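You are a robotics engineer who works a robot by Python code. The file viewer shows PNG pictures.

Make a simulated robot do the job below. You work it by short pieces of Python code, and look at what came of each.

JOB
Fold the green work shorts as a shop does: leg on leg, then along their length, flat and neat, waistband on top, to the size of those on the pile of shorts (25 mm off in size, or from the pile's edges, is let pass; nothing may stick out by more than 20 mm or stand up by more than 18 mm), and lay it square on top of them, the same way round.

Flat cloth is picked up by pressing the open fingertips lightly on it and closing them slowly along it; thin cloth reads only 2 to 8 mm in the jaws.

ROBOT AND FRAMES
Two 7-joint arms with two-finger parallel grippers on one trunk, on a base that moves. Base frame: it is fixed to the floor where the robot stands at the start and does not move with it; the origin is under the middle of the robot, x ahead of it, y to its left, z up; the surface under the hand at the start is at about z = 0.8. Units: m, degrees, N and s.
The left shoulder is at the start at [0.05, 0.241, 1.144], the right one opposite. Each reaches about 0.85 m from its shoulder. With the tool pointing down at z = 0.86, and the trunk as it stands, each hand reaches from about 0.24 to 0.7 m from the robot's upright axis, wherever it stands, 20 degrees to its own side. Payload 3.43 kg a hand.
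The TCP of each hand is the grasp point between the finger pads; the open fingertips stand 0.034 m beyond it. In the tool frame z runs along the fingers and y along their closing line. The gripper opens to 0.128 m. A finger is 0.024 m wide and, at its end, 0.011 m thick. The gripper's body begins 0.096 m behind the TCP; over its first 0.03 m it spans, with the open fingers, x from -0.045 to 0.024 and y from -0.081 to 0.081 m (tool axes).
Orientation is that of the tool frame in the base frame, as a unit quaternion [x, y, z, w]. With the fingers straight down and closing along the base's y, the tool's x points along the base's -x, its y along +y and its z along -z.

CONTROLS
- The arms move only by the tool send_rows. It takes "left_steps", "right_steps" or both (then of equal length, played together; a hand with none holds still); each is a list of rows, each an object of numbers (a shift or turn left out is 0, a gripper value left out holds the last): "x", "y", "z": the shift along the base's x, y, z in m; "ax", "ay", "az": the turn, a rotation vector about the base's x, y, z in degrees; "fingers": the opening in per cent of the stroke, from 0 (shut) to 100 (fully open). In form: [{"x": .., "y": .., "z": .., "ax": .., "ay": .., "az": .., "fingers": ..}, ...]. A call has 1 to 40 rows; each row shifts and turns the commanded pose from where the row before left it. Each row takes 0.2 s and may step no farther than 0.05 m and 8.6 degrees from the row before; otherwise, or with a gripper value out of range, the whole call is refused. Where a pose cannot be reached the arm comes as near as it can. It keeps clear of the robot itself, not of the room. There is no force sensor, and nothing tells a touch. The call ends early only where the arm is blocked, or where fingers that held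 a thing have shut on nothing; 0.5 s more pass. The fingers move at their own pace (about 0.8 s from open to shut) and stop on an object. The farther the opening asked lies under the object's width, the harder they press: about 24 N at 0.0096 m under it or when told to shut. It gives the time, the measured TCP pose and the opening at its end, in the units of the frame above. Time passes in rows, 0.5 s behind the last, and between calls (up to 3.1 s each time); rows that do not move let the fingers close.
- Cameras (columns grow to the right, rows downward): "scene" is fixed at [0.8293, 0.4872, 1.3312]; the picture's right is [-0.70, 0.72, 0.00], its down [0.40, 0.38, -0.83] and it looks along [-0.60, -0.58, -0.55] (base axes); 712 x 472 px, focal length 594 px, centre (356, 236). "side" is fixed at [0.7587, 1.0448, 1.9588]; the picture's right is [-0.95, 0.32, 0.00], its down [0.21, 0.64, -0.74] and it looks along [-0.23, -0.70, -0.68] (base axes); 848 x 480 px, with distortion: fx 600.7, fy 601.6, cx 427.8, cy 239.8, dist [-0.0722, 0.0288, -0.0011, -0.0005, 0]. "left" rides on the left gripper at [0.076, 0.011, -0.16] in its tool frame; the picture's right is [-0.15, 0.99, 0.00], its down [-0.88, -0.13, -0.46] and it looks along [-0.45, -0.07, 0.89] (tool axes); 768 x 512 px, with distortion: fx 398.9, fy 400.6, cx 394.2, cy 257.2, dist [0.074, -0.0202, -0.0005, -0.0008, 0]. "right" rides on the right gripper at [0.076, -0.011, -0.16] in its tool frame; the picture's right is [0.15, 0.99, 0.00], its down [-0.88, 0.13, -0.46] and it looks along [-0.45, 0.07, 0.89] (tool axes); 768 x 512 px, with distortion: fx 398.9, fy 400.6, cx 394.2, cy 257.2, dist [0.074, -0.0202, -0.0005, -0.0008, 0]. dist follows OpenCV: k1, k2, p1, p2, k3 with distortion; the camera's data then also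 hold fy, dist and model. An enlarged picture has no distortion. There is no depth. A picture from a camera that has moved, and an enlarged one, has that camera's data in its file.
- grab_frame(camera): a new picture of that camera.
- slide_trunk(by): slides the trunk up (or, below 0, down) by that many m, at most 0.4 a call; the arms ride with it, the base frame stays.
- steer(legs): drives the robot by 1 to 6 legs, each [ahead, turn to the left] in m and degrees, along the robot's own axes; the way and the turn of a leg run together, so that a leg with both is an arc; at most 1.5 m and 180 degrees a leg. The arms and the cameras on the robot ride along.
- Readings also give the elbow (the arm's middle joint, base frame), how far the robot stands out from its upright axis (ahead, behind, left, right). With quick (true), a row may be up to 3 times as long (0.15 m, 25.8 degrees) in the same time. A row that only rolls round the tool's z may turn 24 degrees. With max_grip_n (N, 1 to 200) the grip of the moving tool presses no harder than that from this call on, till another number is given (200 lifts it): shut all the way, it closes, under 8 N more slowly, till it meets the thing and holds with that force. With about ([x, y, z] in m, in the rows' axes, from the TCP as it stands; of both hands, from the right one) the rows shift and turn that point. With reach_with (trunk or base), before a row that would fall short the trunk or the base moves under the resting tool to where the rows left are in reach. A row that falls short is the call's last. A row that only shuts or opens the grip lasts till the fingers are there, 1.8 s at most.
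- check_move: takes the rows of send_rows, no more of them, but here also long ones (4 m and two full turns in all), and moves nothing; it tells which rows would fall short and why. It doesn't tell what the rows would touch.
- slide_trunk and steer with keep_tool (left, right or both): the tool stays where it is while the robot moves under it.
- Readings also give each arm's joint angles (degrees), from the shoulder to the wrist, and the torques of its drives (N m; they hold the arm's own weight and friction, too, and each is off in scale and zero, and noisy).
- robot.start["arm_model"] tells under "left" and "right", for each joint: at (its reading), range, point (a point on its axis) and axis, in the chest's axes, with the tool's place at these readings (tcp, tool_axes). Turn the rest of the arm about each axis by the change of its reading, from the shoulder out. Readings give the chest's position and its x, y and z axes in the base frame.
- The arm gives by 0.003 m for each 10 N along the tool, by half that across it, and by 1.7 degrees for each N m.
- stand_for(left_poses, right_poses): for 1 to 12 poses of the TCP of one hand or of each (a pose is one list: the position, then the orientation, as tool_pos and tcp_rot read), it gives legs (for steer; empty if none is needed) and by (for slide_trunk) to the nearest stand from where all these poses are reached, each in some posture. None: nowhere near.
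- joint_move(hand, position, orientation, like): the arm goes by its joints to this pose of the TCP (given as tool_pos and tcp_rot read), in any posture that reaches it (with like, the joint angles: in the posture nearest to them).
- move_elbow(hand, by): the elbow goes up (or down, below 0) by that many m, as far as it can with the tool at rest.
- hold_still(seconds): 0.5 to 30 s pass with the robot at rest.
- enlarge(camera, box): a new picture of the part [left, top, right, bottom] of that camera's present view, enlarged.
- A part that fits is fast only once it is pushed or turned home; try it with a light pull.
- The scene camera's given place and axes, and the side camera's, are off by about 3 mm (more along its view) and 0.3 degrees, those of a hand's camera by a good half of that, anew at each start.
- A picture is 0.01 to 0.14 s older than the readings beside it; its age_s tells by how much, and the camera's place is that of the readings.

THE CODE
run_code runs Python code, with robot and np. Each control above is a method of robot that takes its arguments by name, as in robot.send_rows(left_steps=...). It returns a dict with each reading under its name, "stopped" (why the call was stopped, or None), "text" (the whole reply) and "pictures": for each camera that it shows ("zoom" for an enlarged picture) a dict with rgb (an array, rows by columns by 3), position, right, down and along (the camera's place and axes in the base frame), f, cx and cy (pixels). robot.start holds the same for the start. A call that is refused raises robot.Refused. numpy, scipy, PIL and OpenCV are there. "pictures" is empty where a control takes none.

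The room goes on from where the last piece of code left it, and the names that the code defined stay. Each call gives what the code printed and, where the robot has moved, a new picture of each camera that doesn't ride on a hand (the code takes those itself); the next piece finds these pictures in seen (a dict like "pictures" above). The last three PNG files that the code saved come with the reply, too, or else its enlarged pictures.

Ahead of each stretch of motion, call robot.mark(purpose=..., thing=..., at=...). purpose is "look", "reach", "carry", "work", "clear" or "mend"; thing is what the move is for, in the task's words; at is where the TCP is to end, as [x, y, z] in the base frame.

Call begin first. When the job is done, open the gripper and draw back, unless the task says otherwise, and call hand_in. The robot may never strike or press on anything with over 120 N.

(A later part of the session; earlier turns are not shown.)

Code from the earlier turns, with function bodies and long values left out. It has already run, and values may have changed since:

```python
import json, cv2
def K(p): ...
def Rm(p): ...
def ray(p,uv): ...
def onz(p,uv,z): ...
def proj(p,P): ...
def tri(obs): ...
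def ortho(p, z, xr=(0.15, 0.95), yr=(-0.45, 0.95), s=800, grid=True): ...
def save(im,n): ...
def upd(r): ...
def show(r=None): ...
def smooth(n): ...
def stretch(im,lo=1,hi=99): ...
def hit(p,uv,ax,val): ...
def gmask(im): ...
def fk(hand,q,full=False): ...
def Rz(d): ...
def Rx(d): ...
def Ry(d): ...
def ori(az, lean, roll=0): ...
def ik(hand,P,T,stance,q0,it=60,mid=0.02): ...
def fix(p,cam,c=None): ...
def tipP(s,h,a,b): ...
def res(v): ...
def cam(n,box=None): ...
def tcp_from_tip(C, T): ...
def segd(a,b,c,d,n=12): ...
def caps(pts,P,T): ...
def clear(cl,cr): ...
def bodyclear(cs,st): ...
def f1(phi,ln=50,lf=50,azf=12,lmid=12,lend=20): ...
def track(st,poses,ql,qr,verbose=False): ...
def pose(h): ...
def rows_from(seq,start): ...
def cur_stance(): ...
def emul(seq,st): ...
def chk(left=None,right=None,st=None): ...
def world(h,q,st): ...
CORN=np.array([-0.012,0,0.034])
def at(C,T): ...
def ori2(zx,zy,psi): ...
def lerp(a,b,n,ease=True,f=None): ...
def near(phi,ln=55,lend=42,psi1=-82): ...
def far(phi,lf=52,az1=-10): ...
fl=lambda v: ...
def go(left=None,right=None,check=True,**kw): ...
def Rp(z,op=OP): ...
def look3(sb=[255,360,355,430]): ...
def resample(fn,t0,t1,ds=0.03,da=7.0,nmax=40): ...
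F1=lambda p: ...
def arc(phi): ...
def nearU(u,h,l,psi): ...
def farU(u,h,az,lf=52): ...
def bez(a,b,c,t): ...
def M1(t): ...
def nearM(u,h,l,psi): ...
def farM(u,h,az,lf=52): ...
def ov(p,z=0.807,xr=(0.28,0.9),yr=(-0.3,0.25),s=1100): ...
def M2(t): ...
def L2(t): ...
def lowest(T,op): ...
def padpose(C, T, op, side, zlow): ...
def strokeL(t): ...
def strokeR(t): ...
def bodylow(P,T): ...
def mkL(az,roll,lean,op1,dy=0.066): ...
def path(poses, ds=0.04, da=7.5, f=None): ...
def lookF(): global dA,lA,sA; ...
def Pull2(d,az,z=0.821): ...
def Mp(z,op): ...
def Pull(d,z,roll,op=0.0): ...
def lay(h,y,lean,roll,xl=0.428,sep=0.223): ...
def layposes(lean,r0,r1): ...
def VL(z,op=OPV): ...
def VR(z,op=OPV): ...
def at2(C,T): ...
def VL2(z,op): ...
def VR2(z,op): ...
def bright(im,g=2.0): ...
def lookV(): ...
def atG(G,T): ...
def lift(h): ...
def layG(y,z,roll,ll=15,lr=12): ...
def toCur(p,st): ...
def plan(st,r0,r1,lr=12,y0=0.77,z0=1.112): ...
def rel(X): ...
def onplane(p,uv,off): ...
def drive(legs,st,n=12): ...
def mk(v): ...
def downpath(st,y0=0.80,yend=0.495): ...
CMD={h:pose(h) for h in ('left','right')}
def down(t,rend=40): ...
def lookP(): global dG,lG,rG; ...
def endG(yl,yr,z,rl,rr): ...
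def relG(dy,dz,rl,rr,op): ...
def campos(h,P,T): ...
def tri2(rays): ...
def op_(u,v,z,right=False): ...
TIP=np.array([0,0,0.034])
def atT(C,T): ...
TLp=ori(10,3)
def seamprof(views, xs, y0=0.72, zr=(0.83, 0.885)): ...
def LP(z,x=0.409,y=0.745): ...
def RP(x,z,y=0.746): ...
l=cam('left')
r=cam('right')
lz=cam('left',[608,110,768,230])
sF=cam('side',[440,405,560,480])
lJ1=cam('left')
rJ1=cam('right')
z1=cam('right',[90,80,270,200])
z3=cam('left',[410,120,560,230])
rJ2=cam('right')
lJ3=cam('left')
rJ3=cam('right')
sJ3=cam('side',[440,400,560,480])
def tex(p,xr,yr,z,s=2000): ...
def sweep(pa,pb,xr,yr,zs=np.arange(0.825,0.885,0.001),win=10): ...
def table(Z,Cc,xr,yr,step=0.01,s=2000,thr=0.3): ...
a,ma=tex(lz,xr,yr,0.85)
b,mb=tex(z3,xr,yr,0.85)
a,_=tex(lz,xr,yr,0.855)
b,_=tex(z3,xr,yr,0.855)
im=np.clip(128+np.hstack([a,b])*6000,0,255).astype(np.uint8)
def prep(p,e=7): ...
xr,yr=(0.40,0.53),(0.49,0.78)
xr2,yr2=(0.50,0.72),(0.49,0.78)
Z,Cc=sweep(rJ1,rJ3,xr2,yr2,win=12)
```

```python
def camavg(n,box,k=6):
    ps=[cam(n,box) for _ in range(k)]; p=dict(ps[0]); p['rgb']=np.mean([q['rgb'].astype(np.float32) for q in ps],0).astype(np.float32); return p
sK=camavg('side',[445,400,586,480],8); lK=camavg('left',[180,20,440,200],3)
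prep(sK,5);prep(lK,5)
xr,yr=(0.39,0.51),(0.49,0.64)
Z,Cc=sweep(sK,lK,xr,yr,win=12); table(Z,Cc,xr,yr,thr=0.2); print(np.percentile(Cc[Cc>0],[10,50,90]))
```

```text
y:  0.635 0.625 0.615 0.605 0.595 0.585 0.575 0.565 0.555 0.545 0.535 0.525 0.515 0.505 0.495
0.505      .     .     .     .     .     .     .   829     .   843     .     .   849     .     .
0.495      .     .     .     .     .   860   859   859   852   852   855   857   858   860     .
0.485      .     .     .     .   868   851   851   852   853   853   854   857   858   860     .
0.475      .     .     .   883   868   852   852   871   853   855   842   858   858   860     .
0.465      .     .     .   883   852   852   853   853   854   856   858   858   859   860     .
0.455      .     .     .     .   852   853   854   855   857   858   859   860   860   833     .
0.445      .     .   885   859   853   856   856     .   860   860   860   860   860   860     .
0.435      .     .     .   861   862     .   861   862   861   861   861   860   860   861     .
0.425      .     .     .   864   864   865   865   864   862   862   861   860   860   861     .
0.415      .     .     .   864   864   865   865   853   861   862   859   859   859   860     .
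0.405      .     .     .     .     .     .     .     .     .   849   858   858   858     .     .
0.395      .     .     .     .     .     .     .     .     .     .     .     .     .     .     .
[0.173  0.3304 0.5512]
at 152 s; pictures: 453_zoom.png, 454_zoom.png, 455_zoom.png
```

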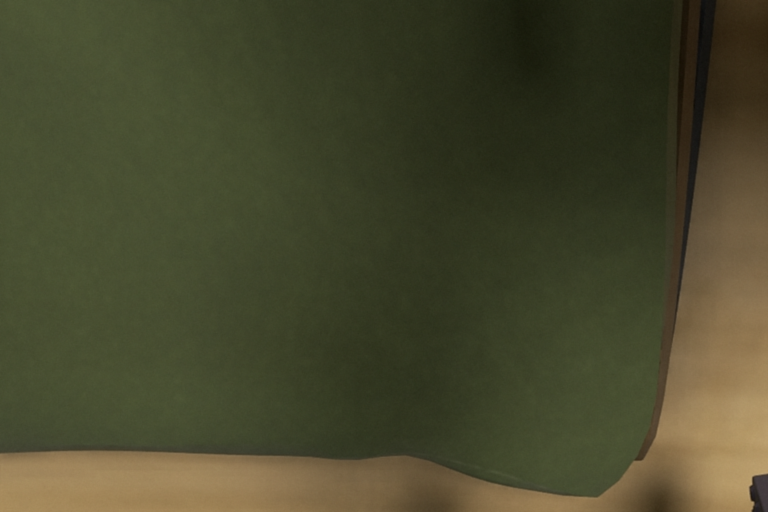

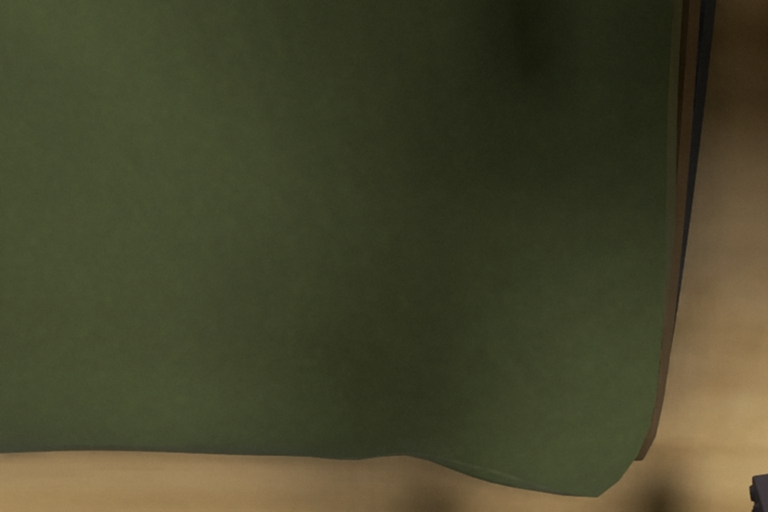

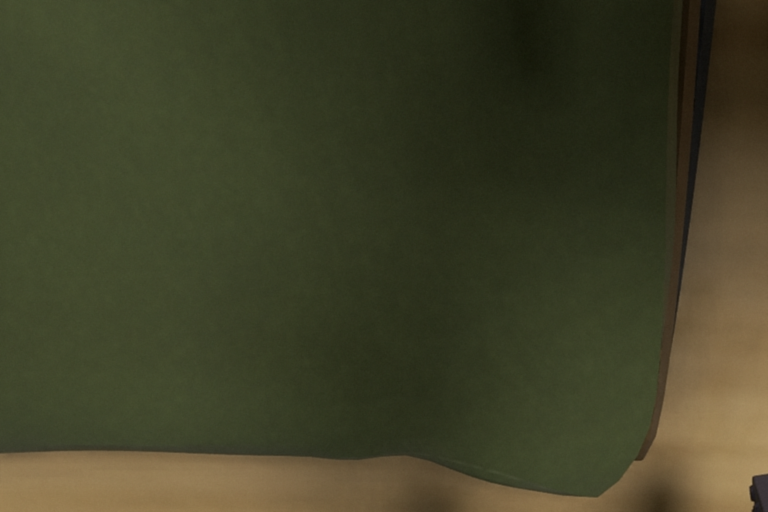

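```python
z5=camavg('right',[0,80,150,190],3); prep(z5,5); prep(z1,5)
xr,yr=(0.53,0.62),(0.67,0.78)
Z,Cc=sweep(z1,z5,xr,yr,win=6); table(Z,Cc,xr,yr,step=0.005,thr=0.3)
save(bright(z5['rgb'].astype(np.uint8),1.5),'a.png')
save(np.hstack([bright(ortho({**p,'rgb':p['rgb'].astype(np.uint8)},0.854,(0.54,0.66),(0.68,0.80),4000),1.5) for p in (r,z1,z5)]),'c.png')
```

```text
y:  0.778 0.773 0.768 0.763 0.758 0.753 0.748 0.743 0.738 0.733 0.728 0.723 0.718 0.713 0.708 0.703 0.698 0.693 0.688 0.682 0.677 0.672
0.618      .     .     .     .     .     .     .     .     .     .     .     .     .   831   836   836   836   837   839   856   859   885
0.613      .     .     .     .     .     .     .     .     .     .     .     .     .   832   836   836   838   839   842   844   851   885
0.608      .     .     .     .     .     .     .     .     .     .     .     .     .   836   837   839   862   845   847   851   851   853
0.603      .     .     .     .     .     .     .     .     .     .     .     .   835     .   855   859   849   849   851   851   826   853
0.598      .     .     .     .     .     .     .     .     .     .     .     .   849   850   849   849   851   852   852   854   854     .
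0.593      .     .     .     .     .     .     .     .     .   836   844   845   848   849   850   851   853   854   852   851     .     .
0.588      .     .   831   836   827   830   833   836   842   842   842   845   848   851   853   853   853   854   857     .     .     .
0.583      .     .   833   836   845   850   857   843   852   856   855   854   854   853   854   851   853     .     .     .     .     .
0.578      .   826   831   838   831   833   856   856   855   855   855   854   853   853   882   850   853   880     .     .     .     .
0.573      .   825   831   837   831   835   854   853   854   854   853   853   852   852   850   850   877     .     .     .     .     .
0.568      .     .     .     .     .     .   850   846   851   851   849   846   846     .   871   870     .     .     .     .     .     .
0.562      .     .     .     .     .   842   843   843   843   844   844   844   843   843   869     .     .     .     .     .     .     .
0.557      .     .     .     .   839   842   842   842   843   843   843   843   842   844     .     .     .     .     .     .     .     .
0.552      .     .     .     .   838   841   842   842   842   843   843   842   842     .     .     .     .     .     .     .     .     .
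0.547      .     .     .     .   837   841   841   841   842   842   842   842     .     .     .     .     .     .     .     .     .     .
0.542      .     .     .     .     .   840   840   840   840   841   841     .     .     .     .     .     .     .     .     .     .     .
0.537      .     .     .     .     .   839   840   840   840     .     .     .     .     .     .     .     .     .     .     .     .     .
0.532      .     .     .     .     .   836     .     .     .     .     .     .     .     .     .     .     .     .     .     .     .     .
at 152 s; pictures: a.png, c.png
```

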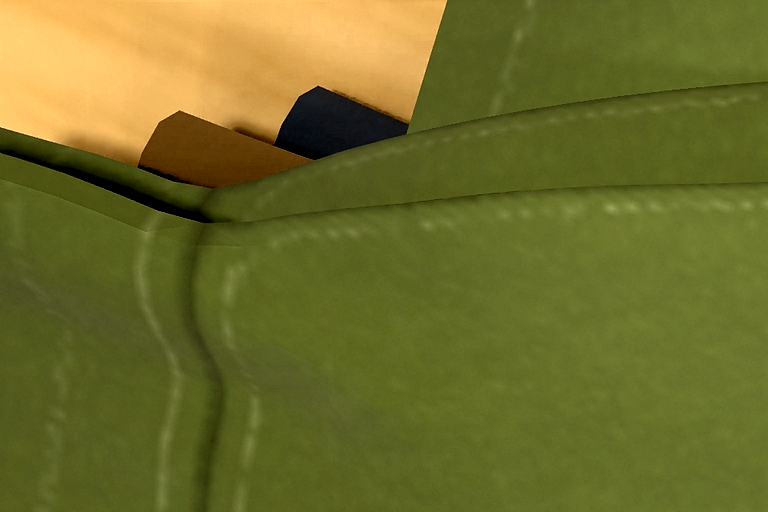

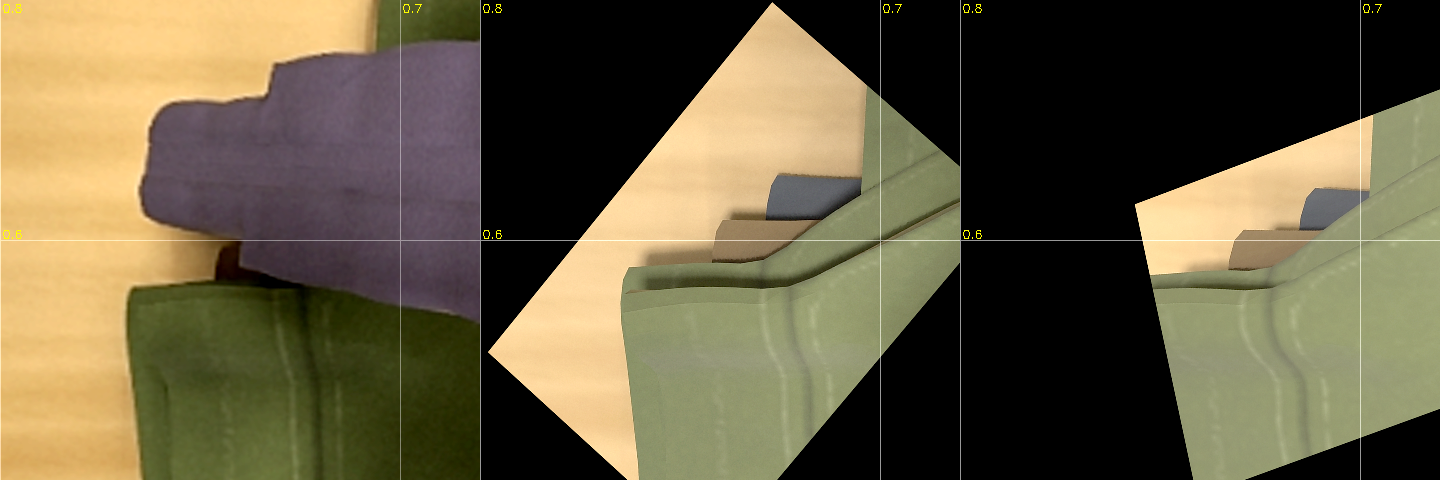

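```python
for az,ln in ((10,3),(5,6),(5,10),(5,14),(5,20)):
    T=ori(az,ln)
    fL=path([CMD['left'],atT([0.45,0.65,0.90],TLp),atT([0.57,0.745,0.90],T),atT([0.577,0.745,0.836],T)],f=lambda t:0.014)
    Ls,_=resample(lambda t:(fL(t),fL(t)),0,1,0.04,6)
    print(az,ln,chk(Ls,None))
print(TIP,CORN)
```

```text
10 3 left hand would fall short: row 8, 9, 10, 11 (row 8: the arm is stretched; short by 0.005 m and 0.0 degrees; no clear posture reaches the last pose from here; it does with the base 0.2 m ahead and 0.0 to the left; it does with the tool turned by [5.0, -30.0, 0.0] degrees about the base axes; with reach_with the robot looks for a place from which the rows are in reach)
5 6 left hand would fall short: row 9, 10, 11 (row 9: the arm is stretched; short by 0.025 m and 0.0 degrees; no clear posture reaches the last pose from here; it does with the base 0.1 m ahead and 0.0 to the left; it does with the tool turned by [23.0, -19.0, 2.0] degrees about the base axes; with reach_with the robot looks for a place from which the rows are in reach)
5 10 left hand would fall short: row 9, 10, 11 (row 9: the arm is stretched; short by 0.003 m and 0.0 degrees; no clear posture reaches the last pose from here; it does with the base 0.1 m ahead and 0.0 to the left; it does with the tool turned by [23.0, -19.0, 4.0] degrees about the base axes; with reach_with the robot looks for a place from which the rows are in reach)
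5 14 left hand would fall short: row 11 (row 11: the arm is stretched; short by 0.007 m and 0.0 degrees; no clear posture reaches the last pose from here; it does with the base 0.1 m ahead and 0.0 to the left; it does with the tool turned by [1.0, -15.0, 0.0] degrees about the base axes; with reach_with the robot looks for a place from which the rows are in reach)
5 20 every row is in reach
[0.    0.    0.034] [-0.012  0.     0.034]
at 152 s; pictures: scene, side
```

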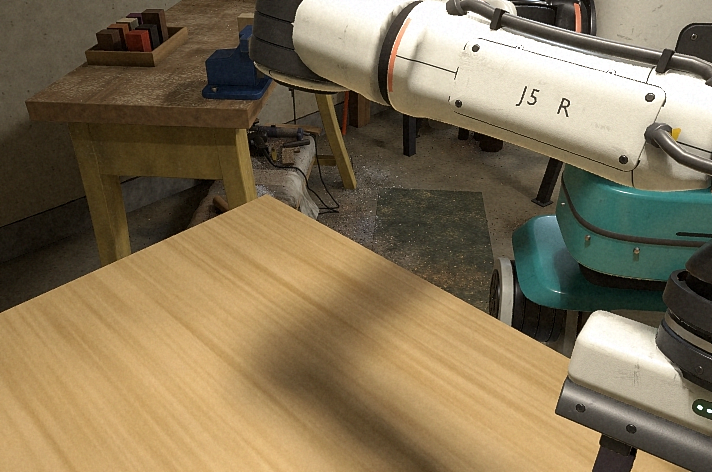

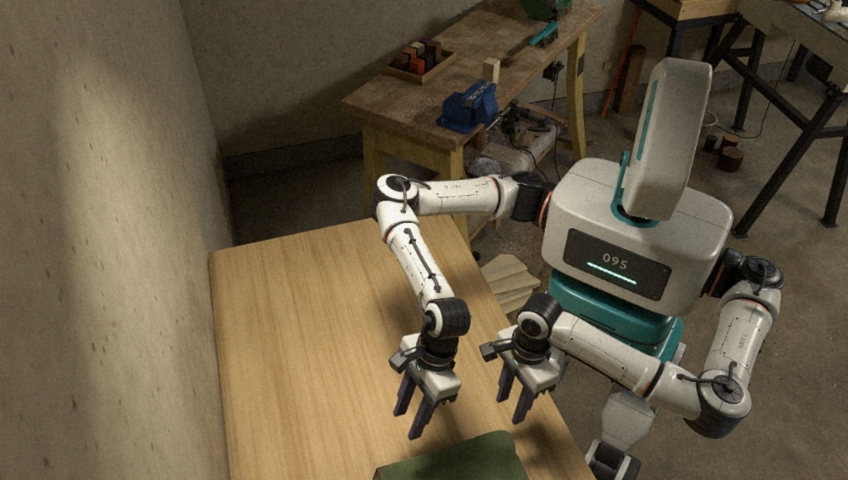

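```python
TS=ori(3,3)
def SP(y,z,w=0.03): return atT([0.416,y,z],TS)+(w,)
fL=path([CMD['left'],SP(0.585,0.915),SP(0.585,0.885),SP(0.585,0.858)],f=lambda t:0.044-0.014*min(1,2*t))
Ls,_=resample(lambda t:(fL(t),fL(t)),0,1,0.025,6)
Ls=list(Ls)+[SP(0.585,z) for z in [0.849,0.843]+[0.8405]*12]
fU=path([SP(0.585,0.8405),SP(0.585,0.885),SP(0.62,0.895),SP(0.655,0.885)],f=lambda t:0.03)
Us,_=resample(lambda t:(fU(t),fU(t)),0,1,0.025,6)
print(len(Ls),len(Us))
robot.mark(purpose='work',thing='green work shorts (pat the spine flat)',at=[float(v) for v in Ls[-1][0]])
go(left=Ls+list(Us))
sK2=camavg('side',[445,400,586,480],1); lK2=camavg('left',[400,20,660,240],1); lK2f=cam('left')
save(bright(lK2f['rgb'],1.3),'a.png')
```

```text
21 6
left err mm [0.6 0.6 0.2] deg [-0.2   0.24  0.09] tip [0.4045 0.6548 0.8847] w 0.0294 q [87.8, 18.1, -84.9, 82.3, -93.8, 91.5, 28.9] tau [14.42, -0.13, 6.27, 1.14, 0.05, -0.14, 0.12]
t 158.0
at 158 s; pictures: scene, side, a.png
```

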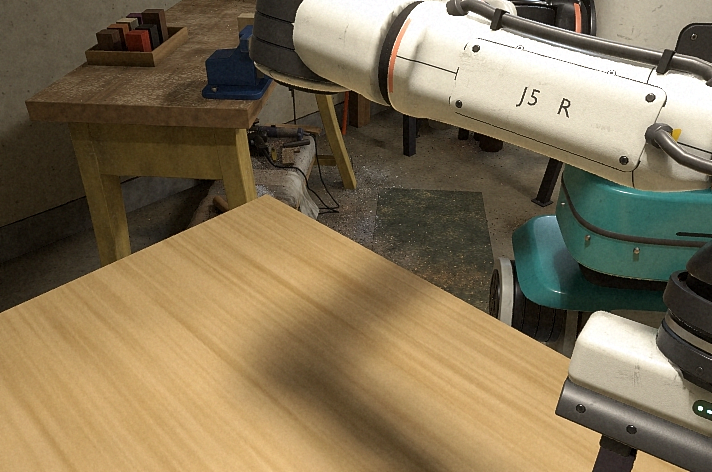

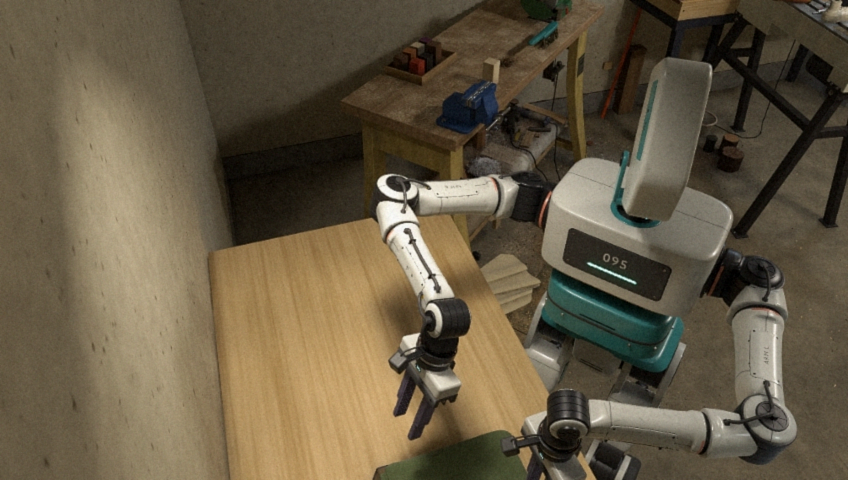

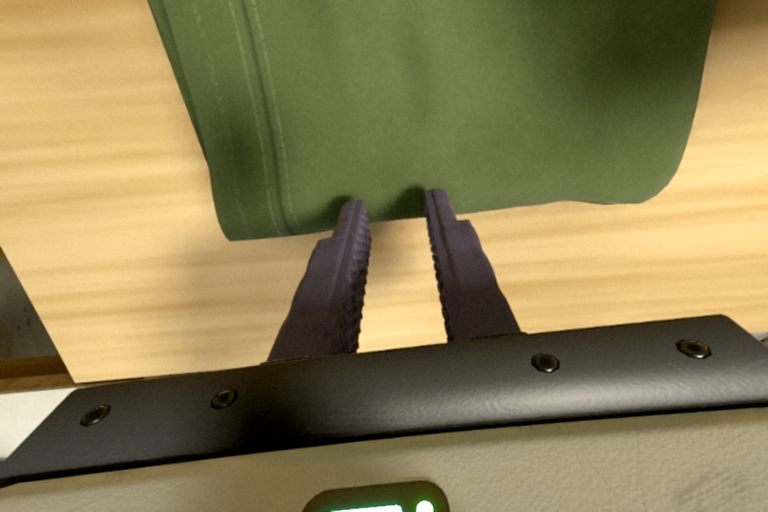

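```python
sK2=camavg('side',[465,425,546,480],8); lK2=camavg('left',[430,30,720,230],3)
prep(sK2,5);prep(lK2,5)
xr,yr=(0.39,0.51),(0.49,0.64)
Z,Cc=sweep(sK2,lK2,xr,yr,zs=np.arange(0.81,0.885,0.001),win=12); table(Z,Cc,xr,yr,thr=0.2); print(np.percentile(Cc[Cc>0],[10,50,90]))
print('old view y=.50 with new view y=.655')
Z,Cc=sweep(lK,lK2,xr,yr,win=12); table(Z,Cc,xr,yr,thr=0.2); print(lK['position'],lK2['position'])
save(bright(sK2['rgb'].astype(np.uint8),1.3),'a.png')
```

```text
y:  0.635 0.625 0.615 0.605 0.595 0.585 0.575 0.565 0.555 0.545 0.535 0.525 0.515 0.505 0.495
0.505      .     .     .     .     .     .     .     .     .     .     .     .     .     .     .
0.495      .     .     .     .     .     .   859     .   836     .     .     .     .     .     .
0.485      .     .     .     .     .     .     .     .   866   866   867   874   871     .   836
0.475      .     .     .     .     .     .   820     .   864   866     .   848   869     .   836
0.465      .     .     .     .     .     .   813   810   831   828   819   825   823     .     .
0.455      .     .     .     .     .     .     .     .   828   823   823   830     .     .   829
0.445      .     .     .   869   873   873     .     .     .     .     .   832     .     .     .
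0.435      .     .   874   871   877   877     .     .     .     .     .     .     .     .   837
0.425      .     .   872   873   880   883     .     .     .     .     .     .     .     .   837
0.415      .     .     .   871     .   879     .     .     .     .     .     .     .     .   834
0.405      .     .     .     .     .     .     .     .   836   821     .     .     .     .   825
0.395      .     .     .     .     .     .     .     .   817   810     .     .     .     .   820
[0.0477 0.1846 0.3384]
old view y=.50 with new view y=.655
   y:  0.635 0.625 0.615 0.605 0.595 0.585 0.575 0.565 0.555 0.545 0.535 0.525 0.515 0.505 0.495
0.505      .     .     .     .     .     .     .     .     .     .     .     .     .     .     .
0.495    849   849   848   847   846   845   845   846     .     .     .     .     .     .     .
0.485    848   848   848   847   846   845   845   846   847   848   849   851   852   853     .
0.475    846   847   848   847   846   846   846   846   847   848   850   851   852   853     .
0.465    846   846   847   846   846   846   846   847   848   849   851   851   852   852     .
0.455    847   846   846   846   847   847   847   848   849   851   851   851   852   852     .
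0.445    848   848   848   848   848   849   849   849   851   852   852   852   852   853     .
0.435    853   853   853   854   852   851   852   852   852   852   852   852   852   853     .
0.425    856   857   858   857   856   855   854   854   853   852   852   852   852   852     .
0.415      .   858   858   858   856   856   855   854     .     .   852   851   851   852     .
0.405      .     .     .   841     .   834   834     .     .     .     .   850   851     .     .
0.395      .     .     .     .     .     .     .     .     .     .     .   825     .     .     .
[0.4619 0.5008 1.1249] [0.4836 0.6513 1.0809]
at 158 s; pictures: a.png
```

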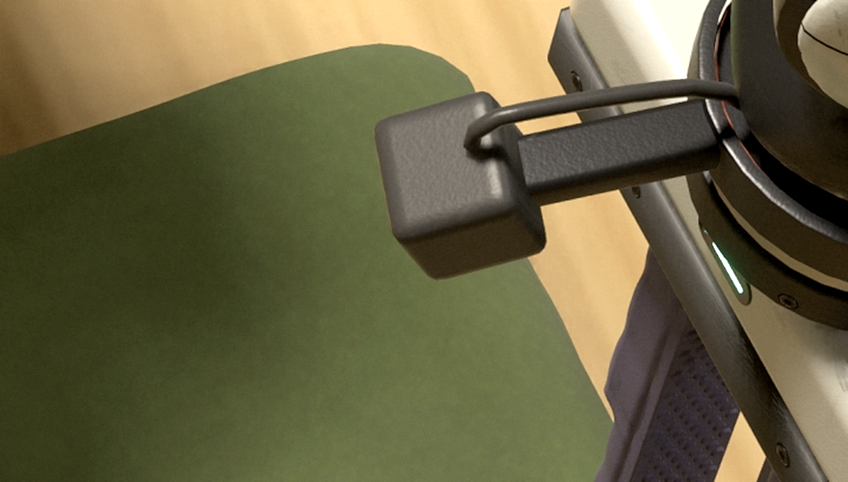

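```python
TW=ori(5,24)
def WP(x,z,y=0.742): return at([x,y,z],TW)+(0.012,)
Ds=[SP(0.650,z) for z in [0.872,0.857,0.847,0.842]+[0.8395]*12]
fU=path([SP(0.650,0.8395),SP(0.650,0.905),at([0.52,0.735,0.915],ori(5,16)),WP(0.570,0.885)],f=lambda t:0.03-0.018*t)
Us,_=resample(lambda t:(fU(t),fU(t)),0,1,0.032,6)
print(len(Ds),len(Us),chk(Ds+list(Us)+[WP(0.575,0.86),WP(0.582,0.834)],None))
robot.mark(purpose='work',thing='green work shorts (pat the spine flat)',at=[float(v) for v in Ds[-1][0]])
go(left=Ds)
robot.mark(purpose='reach',thing='green work shorts (raised waistband corner)',at=[float(v) for v in Us[-1][0]])
go(left=Us)
lK3f=cam('left'); save(bright(lK3f['rgb'],1.3),'a.png')
save(bright(ortho(lK3f,0.854,(0.50,0.66),(0.66,0.80),4000),1.4),'b.png')
```

```text
16 9 every row is in reach
left err mm [ 0.2 -0.3  1.5] deg [0.03 0.25 0.1 ] tip [0.4041 0.6491 0.8405] w 0.0294 q [83.9, 17.7, -87.4, 82.6, -97.2, 87.5, 29.8] tau [12.89, -0.2, 5.49, 1.16, 0.01, -0.24, 0.07]
t 161.3
left err mm [ 0.6 -0.2  0.4] deg [ 0.15 -0.03 -0.16] tip [0.5706 0.7419 0.8854] w 0.0134 q [86.0, 6.2, -81.9, 46.8, -101.3, 68.9, 7.4] tau [16.2, 0.28, 4.58, 1.87, 0.01, -0.62, 0.12]
t 163.6
at 164 s; pictures: scene, side, a.png, b.png
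```

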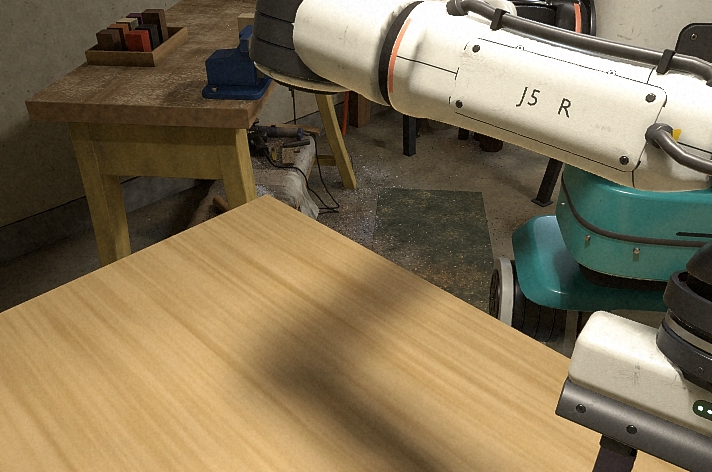

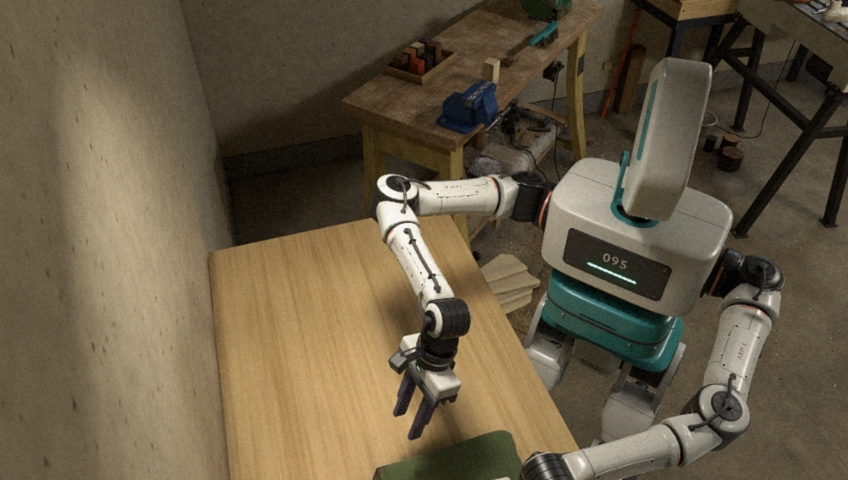

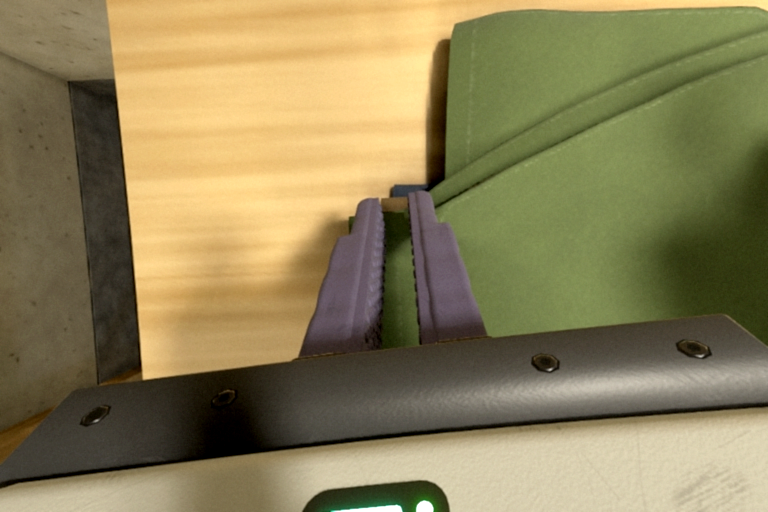

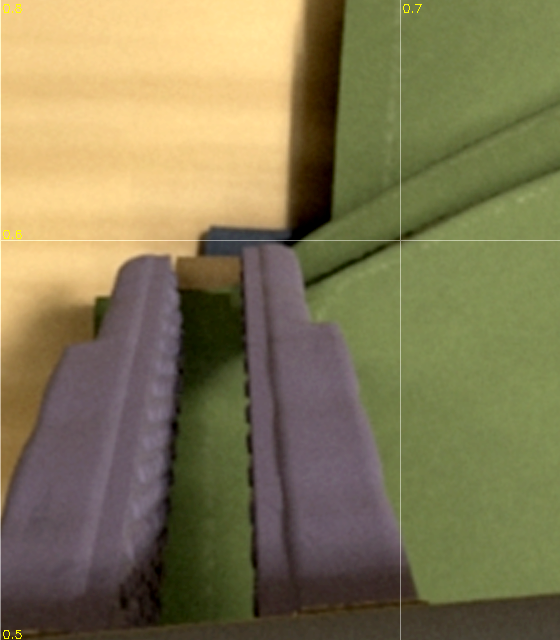

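```python
yw=0.746
Ds=[WP(0.570,0.872,yw-0.002),WP(0.571,0.859,yw),WP(0.574,0.849,yw),WP(0.5765,0.841,yw),WP(0.578,0.836,yw)]+[WP(0.578,0.8335,yw)]*16
Ds=[(d[0],d[1],0.0134) for d in Ds]
robot.mark(purpose='work',thing='green work shorts (press the waistband corner flat)',at=[float(v) for v in Ds[-1][0]])
go(left=Ds)
lK4=cam('left'); zK4=camavg('right',[0,80,150,190],1)
save(bright(lK4['rgb'],1.3),'a.png'); save(bright(zK4['rgb'].astype(np.uint8),1.5),'b.png')
```

```text
left err mm [ 0.2 -0.1  3.4] deg [ 0.26 -0.03 -0.14] tip [0.5782 0.7461 0.8369] w 0.0134 q [81.8, 3.0, -82.9, 39.9, -102.1, 63.9, 3.8] tau [13.53, -1.37, 3.09, 1.89, 0.29, -0.48, 0.11]
t 167.8
at 168 s; pictures: scene, side, a.png, b.png
```

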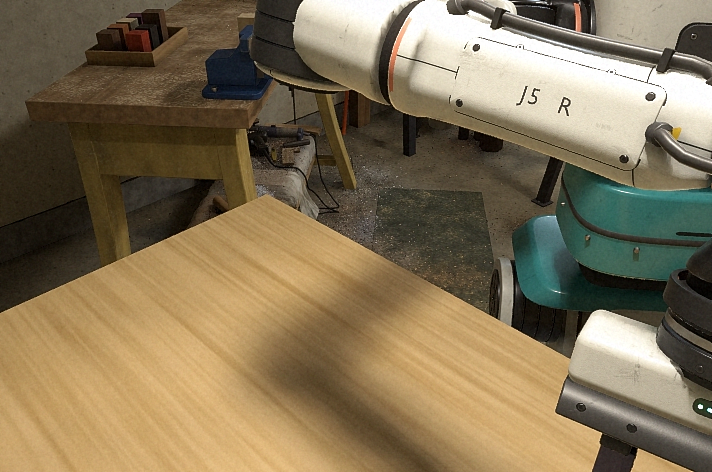

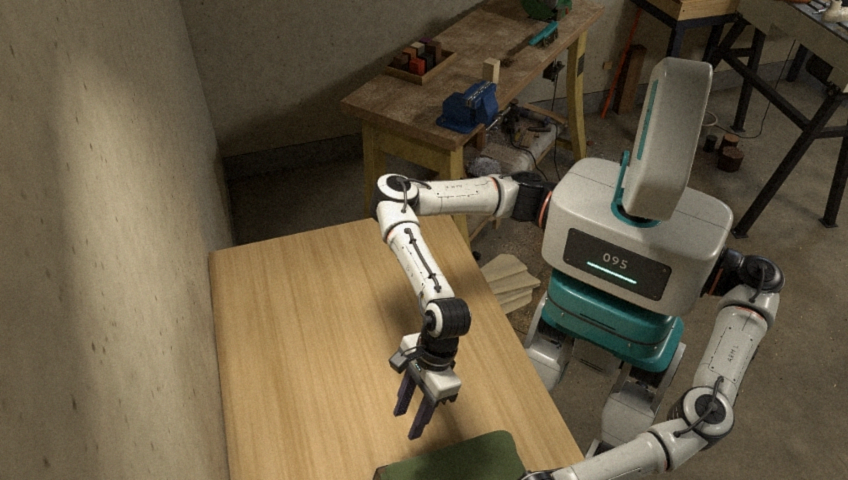

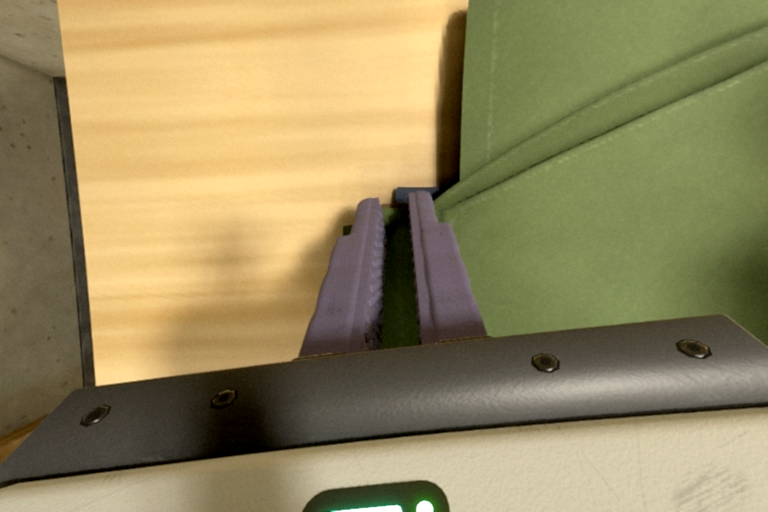

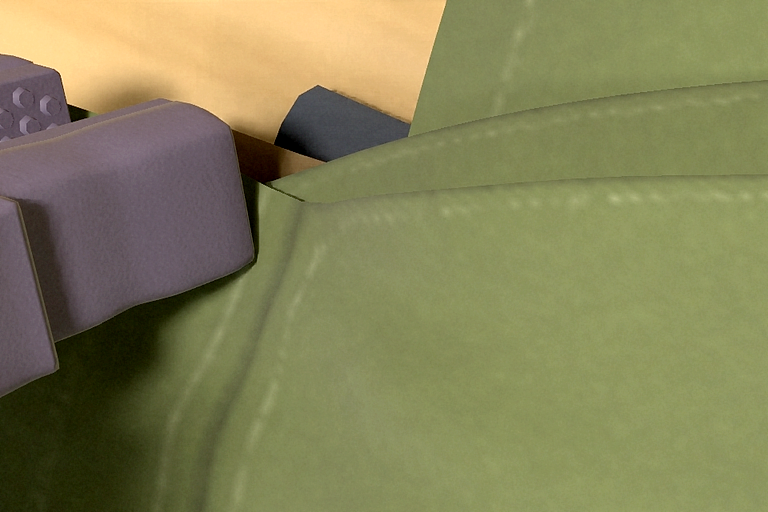

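```python
H=[(Ds[-1][0],Ds[-1][1],0.0134)]*8
La=at([0.505,0.715,0.955],ori(8,26))
fU=path([Ds[-1],WP(0.574,0.90,yw),La],f=lambda t:0.0134+0.06*t*t)
Us,_=resample(lambda t:(fU(t),fU(t)),0,1,0.03,6)
print(len(Us))
go(left=H)
robot.mark(purpose='clear',thing='green work shorts',at=[float(v) for v in La[0]])
go(left=Us)
lM1=cam('left'); z6=camavg('right',[0,80,150,190],2)
save(bright(lM1['rgb'],1.3),'a.png'); save(np.vstack([bright(q['rgb'].astype(np.uint8),1.5) for q in (z5,z6)]),'b.png')
```

```text
8
left err mm [ 0.2 -0.1  3.4] deg [ 0.26 -0.03 -0.14] tip [0.5782 0.7461 0.8369] w 0.0134 q [81.8, 3.0, -82.9, 39.9, -102.1, 63.9, 3.8] tau [13.53, -1.32, 3.13, 1.91, 0.29, -0.45, 0.09]
t 169.5
left err mm [ 0.7 -0.1  0.4] deg [ 0.17  0.06 -0.07] tip [0.5056 0.715  0.9554] w 0.0734 q [91.3, 20.8, -81.0, 77.9, -102.7, 76.5, 27.4] tau [15.22, -0.25, 6.68, 0.56, 0.01, -0.4, 0.05]
t 171.6
at 172 s; pictures: scene, side, a.png, b.png
```

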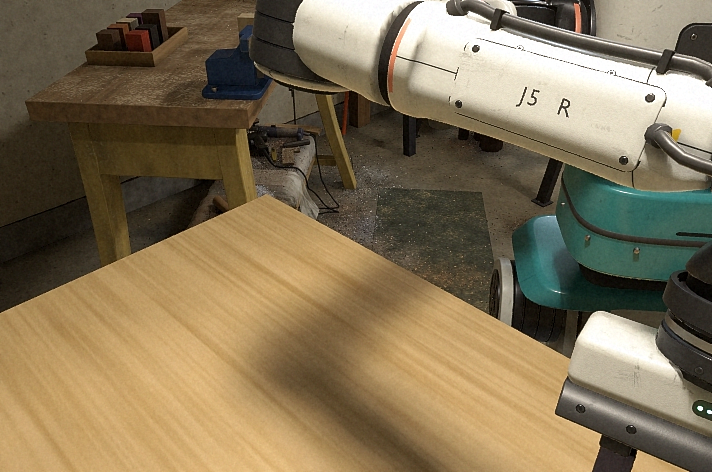

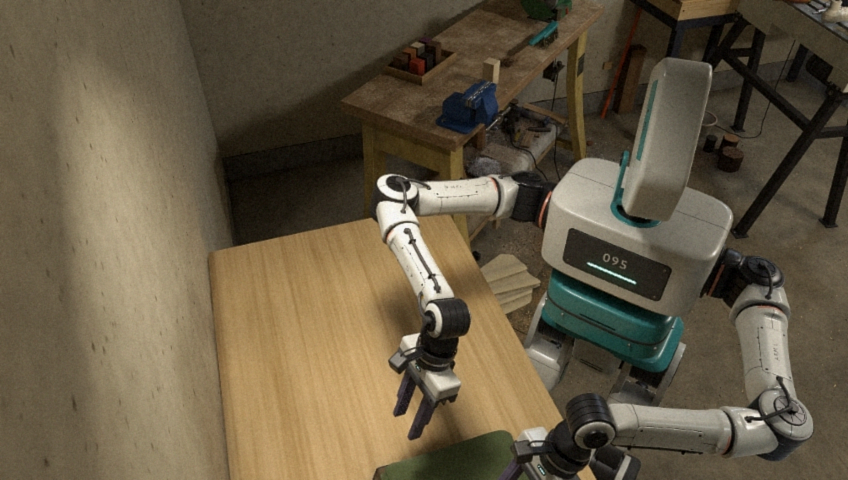

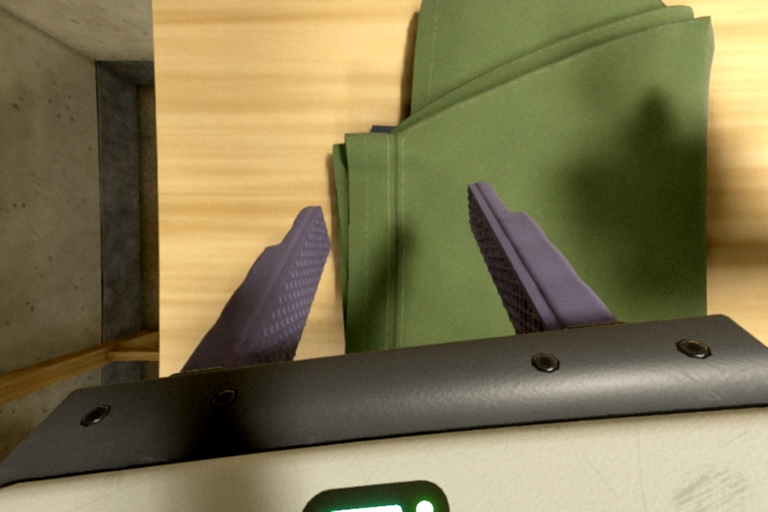

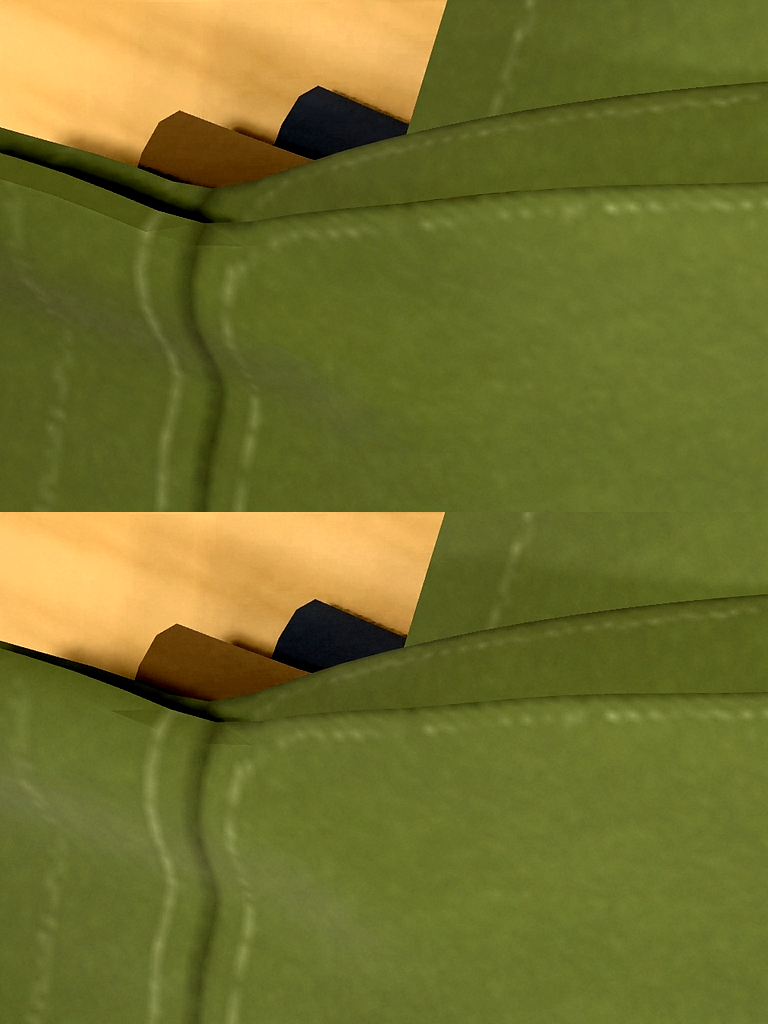

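```python
zM1=camavg('left',[320,90,470,230],2); lM1=camavg('left',None,3); rM1=camavg('right',None,3)
Lf=at([0.385,0.615,1.02],ori(14,24)); Rf=at([0.50,0.36,1.02],ori(25,20))
fL=path([CMD['left'],Lf],f=lambda t:0.0734+(0.128-0.0734)*t); fR=path([CMD['right'],Rf],f=lambda t:0.045+(0.128-0.045)*t)
Ls,Rs=resample(lambda t:(fL(t),fR(t)),0,1,0.03,6)
print(len(Ls),chk(Ls,Rs))
robot.mark(purpose='clear',thing='green work shorts',at=[float(v) for v in Lf[0]])
go(left=Ls,right=Rs)
lM2=camavg('left',None,3); rM2=camavg('right',None,3)
save(bright(lM2['rgb'].astype(np.uint8),1.3),'a.png'); save(bright(rM2['rgb'].astype(np.uint8),1.3),'b.png')
```

```text
8 every row is in reach
left err mm [ 0.2 -0.   0.6] deg [ 0.35 -0.14 -0.08] tip [0.3853 0.6152 1.0206] w 0.128 q [99.5, 27.2, -76.3, 110.4, -96.6, 91.8, 58.8] tau [11.79, -0.38, 6.44, -0.79, -0.17, -0.23, 0.05]
right err mm [ 0.3 -0.8  1.1] deg [ 0.22 -0.13 -0.09] tip [0.5004 0.3594 1.0211] w 0.128 q [122.7, 58.1, -96.3, 129.4, 96.8, -93.5, -96.6] tau [8.31, -2.82, 5.39, -3.78, -0.15, -0.07, 0.03]
t 173.6
at 174 s; pictures: scene, side, a.png, b.png
```

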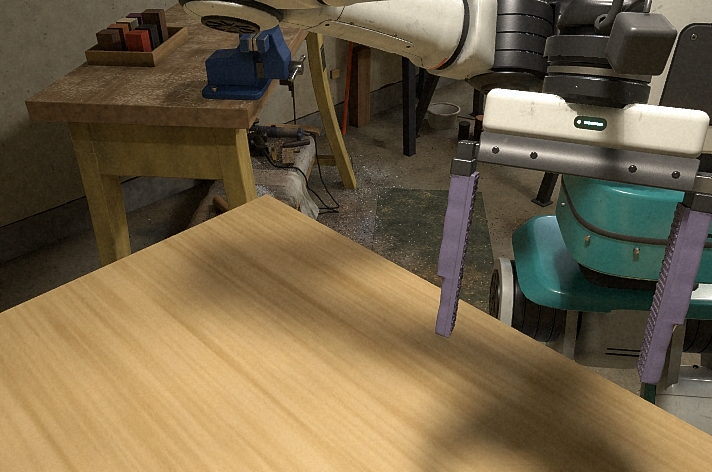

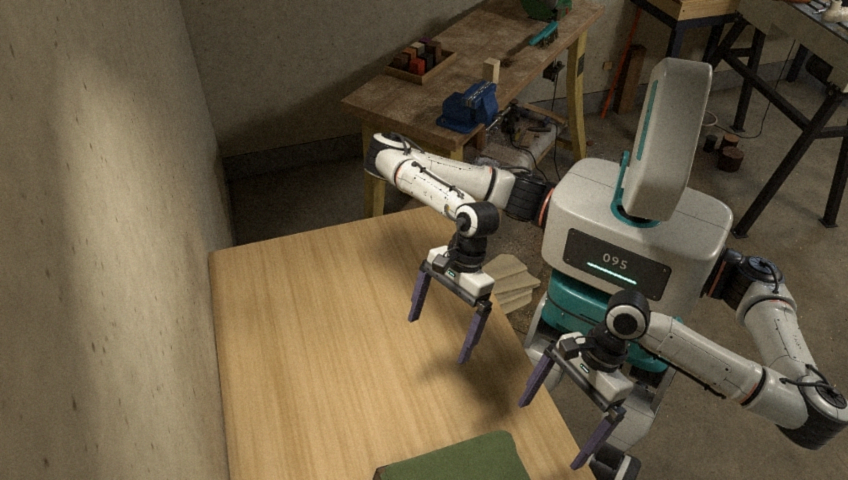

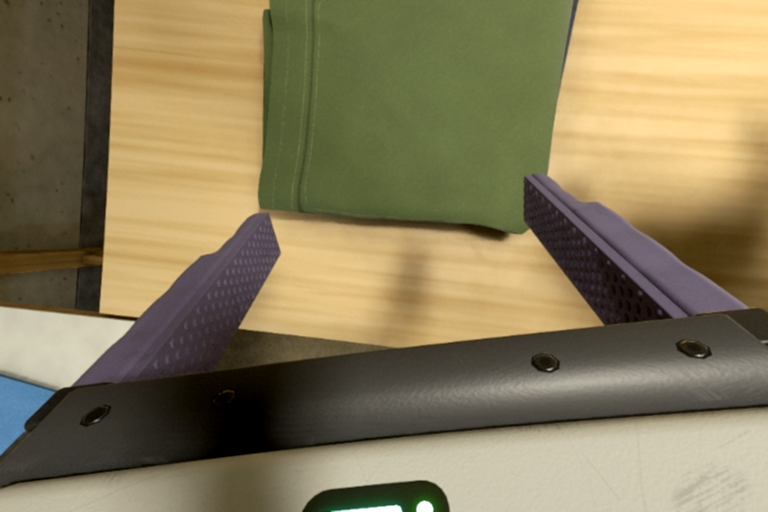

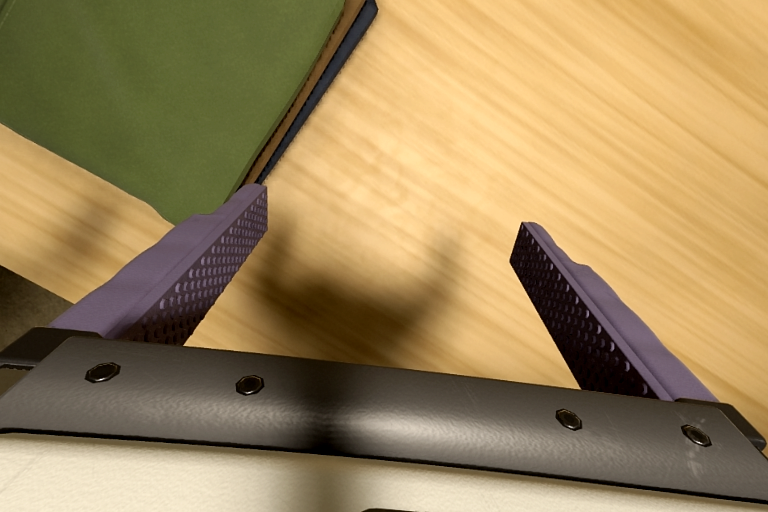

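```python
zA=camavg('left',[240,0,590,245],3); zB=camavg('right',[0,0,390,250],3)
for p in (zA,zB): prep(p,5)
for p in (lM1,rM1,lM2,rM2): prep(p,3)
prep(lK2f,3)
xr,yr=(0.40,0.60),(0.49,0.78)
print('left-left');Z,Cc=sweep(lM1,zA,xr,yr,win=12); table(Z,Cc,xr,yr,thr=0.25)
print('left-right');Z,Cc=sweep(zA,zB,xr,yr,win=12); table(Z,Cc,xr,yr,thr=0.25)
u8=lambda p:{**p,'rgb':p['rgb'].astype(np.uint8)}
save(np.hstack([bright(ortho(u8(p),0.842,(0.36,0.74),(0.46,0.80),1500),1.4) for p in (lM1,zA,rM1)]),'a.png')
```

```text
left-left
   y:  0.775 0.765 0.755 0.745 0.735 0.725 0.715 0.705 0.695 0.685 0.675 0.665 0.655 0.645 0.635 0.625 0.615 0.605 0.595 0.585 0.575 0.565 0.555 0.545 0.535 0.525 0.515 0.505 0.495
0.595      .     .     .     .     .     .     .     .     .     .   847   848   848   848   848   848   848   849   849   849   849   849   849   851   850   851   852   842   837
0.585      .     .     .   855   856   857   856   853   850   849   849   848   848   848   848   848   848   849   849   849   849   849   849   849   851   851   852   851   838
0.575    844   854   857   857   856   856   856   852   850   848   848   848   848   848   848   848   848   849   848   848   848   849   849   850   850   852   852   852   839
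0.565    846   848   851   851   851   851   850   850   849   848   848   848   848   848   848   848   847   848   848   848   848   848   849   850   851   852   852   852   839
0.555    844   847   847   847   848   848   847   847   848   848   848   848   848   847   848   847   847   847   847   847   847   848   849   849   850   851   852   852   839
0.545    842   846   846   846   847   847   846   846   848   849   849     .     .   848   847   847   847   847   847   847   847   847   848   849   851   851   853     .   840
0.535    840   847   846   845   846   846   846   846   849   850   851     .     .     .   847   847   847   847   847   847   846   847   848   849   852   853   853     .     .
0.525      .   848   846   845   845   846   846   846   848   850   851     .     .     .     .     .   847   847   847   847   846   847   848   848   852   853   854   854     .
0.515      .   845   845   844   845   846   846   846   847   849   849   846     .     .     .     .     .   847   847   847   847   847   847   849   851   854   854   854     .
0.505      .   845   845   844   845   846   846   846   847   848   847   847     .     .     .     .     .   848   846   847   847   847   847   849   851   853   854   855   834
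0.495      .   845   845   844   845   845   846   845   847   847   847   848     .     .     .     .     .     .   845   846   847   847   848   849   850   852   854   855     .
0.485      .   846   845   844   845   845   846   846   847   848   848   848     .     .     .     .     .     .     .     .   846   847   848   849   850   852   853   855     .
0.475      .   846   845   844   845   845   846   846   847   848   848   848   876     .     .     .     .     .     .     .   847   848   849   850   850   852   853   854     .
0.465      .   844   844   844   845   846   846   846   847   848   848   847   846   846     .     .     .     .     .     .     .   849   850   851   852   853   854   854     .
0.455      .   844   844   845   846   846   847   846   847   848   848   847   846   846     .     .     .     .     .     .     .   874   850   852   853   853   854     .     .
0.445      .   845   846   846   847   848   848   847   847   847   848   848   847   847     .     .     .     .     .     .     .     .     .     .     .     .     .     .     .
0.435      .   849   849   849   849   850   850   848   848   848   848   848   850   848     .     .     .     .     .     .     .     .     .     .     .     .     .     .     .
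0.425      .   849   850   850   851   852   852   850     .     .     .     .     .     .     .     .     .     .     .     .     .     .     .     .     .     .     .     .     .
0.415      .     .     .     .     .     .     .     .     .     .     .     .     .     .     .     .     .     .     .     .     .     .     .     .     .     .     .     .     .
0.405      .     .     .     .     .     .     .     .     .     .     .     .     .     .     .     .     .     .     .     .     .     .     .     .     .     .     .     .     .
left-right
   y:  0.775 0.765 0.755 0.745 0.735 0.725 0.715 0.705 0.695 0.685 0.675 0.665 0.655 0.645 0.635 0.625 0.615 0.605 0.595 0.585 0.575 0.565 0.555 0.545 0.535 0.525 0.515 0.505 0.495
0.595      .     .     .     .     .     .     .     .     .     .     .     .     .     .     .     .     .     .     .     .     .     .     .   833   834     .     .   843     .
0.585      .     .     .     .     .     .     .     .     .     .     .     .     .     .     .     .     .   832     .     .     .     .     .     .     .     .     .   827     .
0.575      .     .     .     .     .     .     .     .     .     .     .     .     .     .     .     .     .     .     .   873     .     .     .     .     .     .     .     .     .
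0.565      .     .     .     .     .     .     .     .     .     .     .     .     .     .   829     .     .     .     .     .     .     .     .     .     .     .   830   865   839
0.555      .     .     .     .     .     .     .     .     .     .     .     .     .     .     .     .     .     .     .     .     .     .     .     .     .     .     .     .   837
0.545      .     .     .     .     .     .     .     .     .     .     .     .     .     .     .     .     .   873     .     .     .     .     .     .     .     .     .     .   837
0.535      .     .     .     .     .     .     .     .     .     .     .     .     .   829     .   838     .     .     .   873     .     .     .     .     .     .     .     .   837
0.525      .     .     .     .     .     .     .     .     .     .     .     .     .     .     .     .     .     .     .     .     .     .     .   861     .     .     .     .     .
0.515      .     .     .     .     .     .   827     .     .     .     .     .     .     .     .     .     .     .     .     .     .     .     .     .     .     .     .     .     .
0.505      .     .     .     .     .   833   833   829     .     .     .     .     .     .     .     .     .   831     .     .     .     .     .     .     .     .     .     .     .
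0.495      .     .     .     .   833   833   833     .     .     .     .     .     .     .     .     .     .     .     .     .     .     .     .     .     .     .     .     .     .
0.485      .     .     .     .   832   833   833     .     .   880     .     .   838     .     .     .     .     .     .     .     .     .     .     .     .     .     .     .     .
0.475      .     .     .     .     .   833   834     .     .     .     .     .     .     .     .     .     .     .     .     .     .     .     .     .     .     .     .   870     .
0.465      .     .     .     .     .   832   834     .     .     .     .     .     .     .     .   838     .     .     .     .     .     .     .     .     .     .     .     .     .
0.455      .     .     .     .     .     .     .     .   837   838   839   838     .     .     .     .     .     .     .     .     .     .     .     .     .     .     .     .     .
0.445      .     .     .     .     .     .     .     .     .   839   839   864     .     .     .   839     .     .     .     .     .     .     .     .     .     .   834     .     .
0.435      .     .     .     .     .     .     .     .     .     .   840     .     .     .     .     .     .   830     .     .     .   865     .     .     .   880   835     .     .
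0.425      .     .     .     .     .     .     .     .     .     .     .     .     .     .     .     .     .     .     .     .     .   827   827     .     .   879     .     .     .
0.415      .     .     .     .     .     .     .     .     .   842     .   868     .     .     .     .     .     .     .     .   836   827   871     .     .     .     .     .     .
0.405      .     .     .     .     .     .     .     .     .     .     .   841     .     .     .     .   839   841   833   840   835   836     .     .     .   838     .     .     .
at 174 s; pictures: a.png
```

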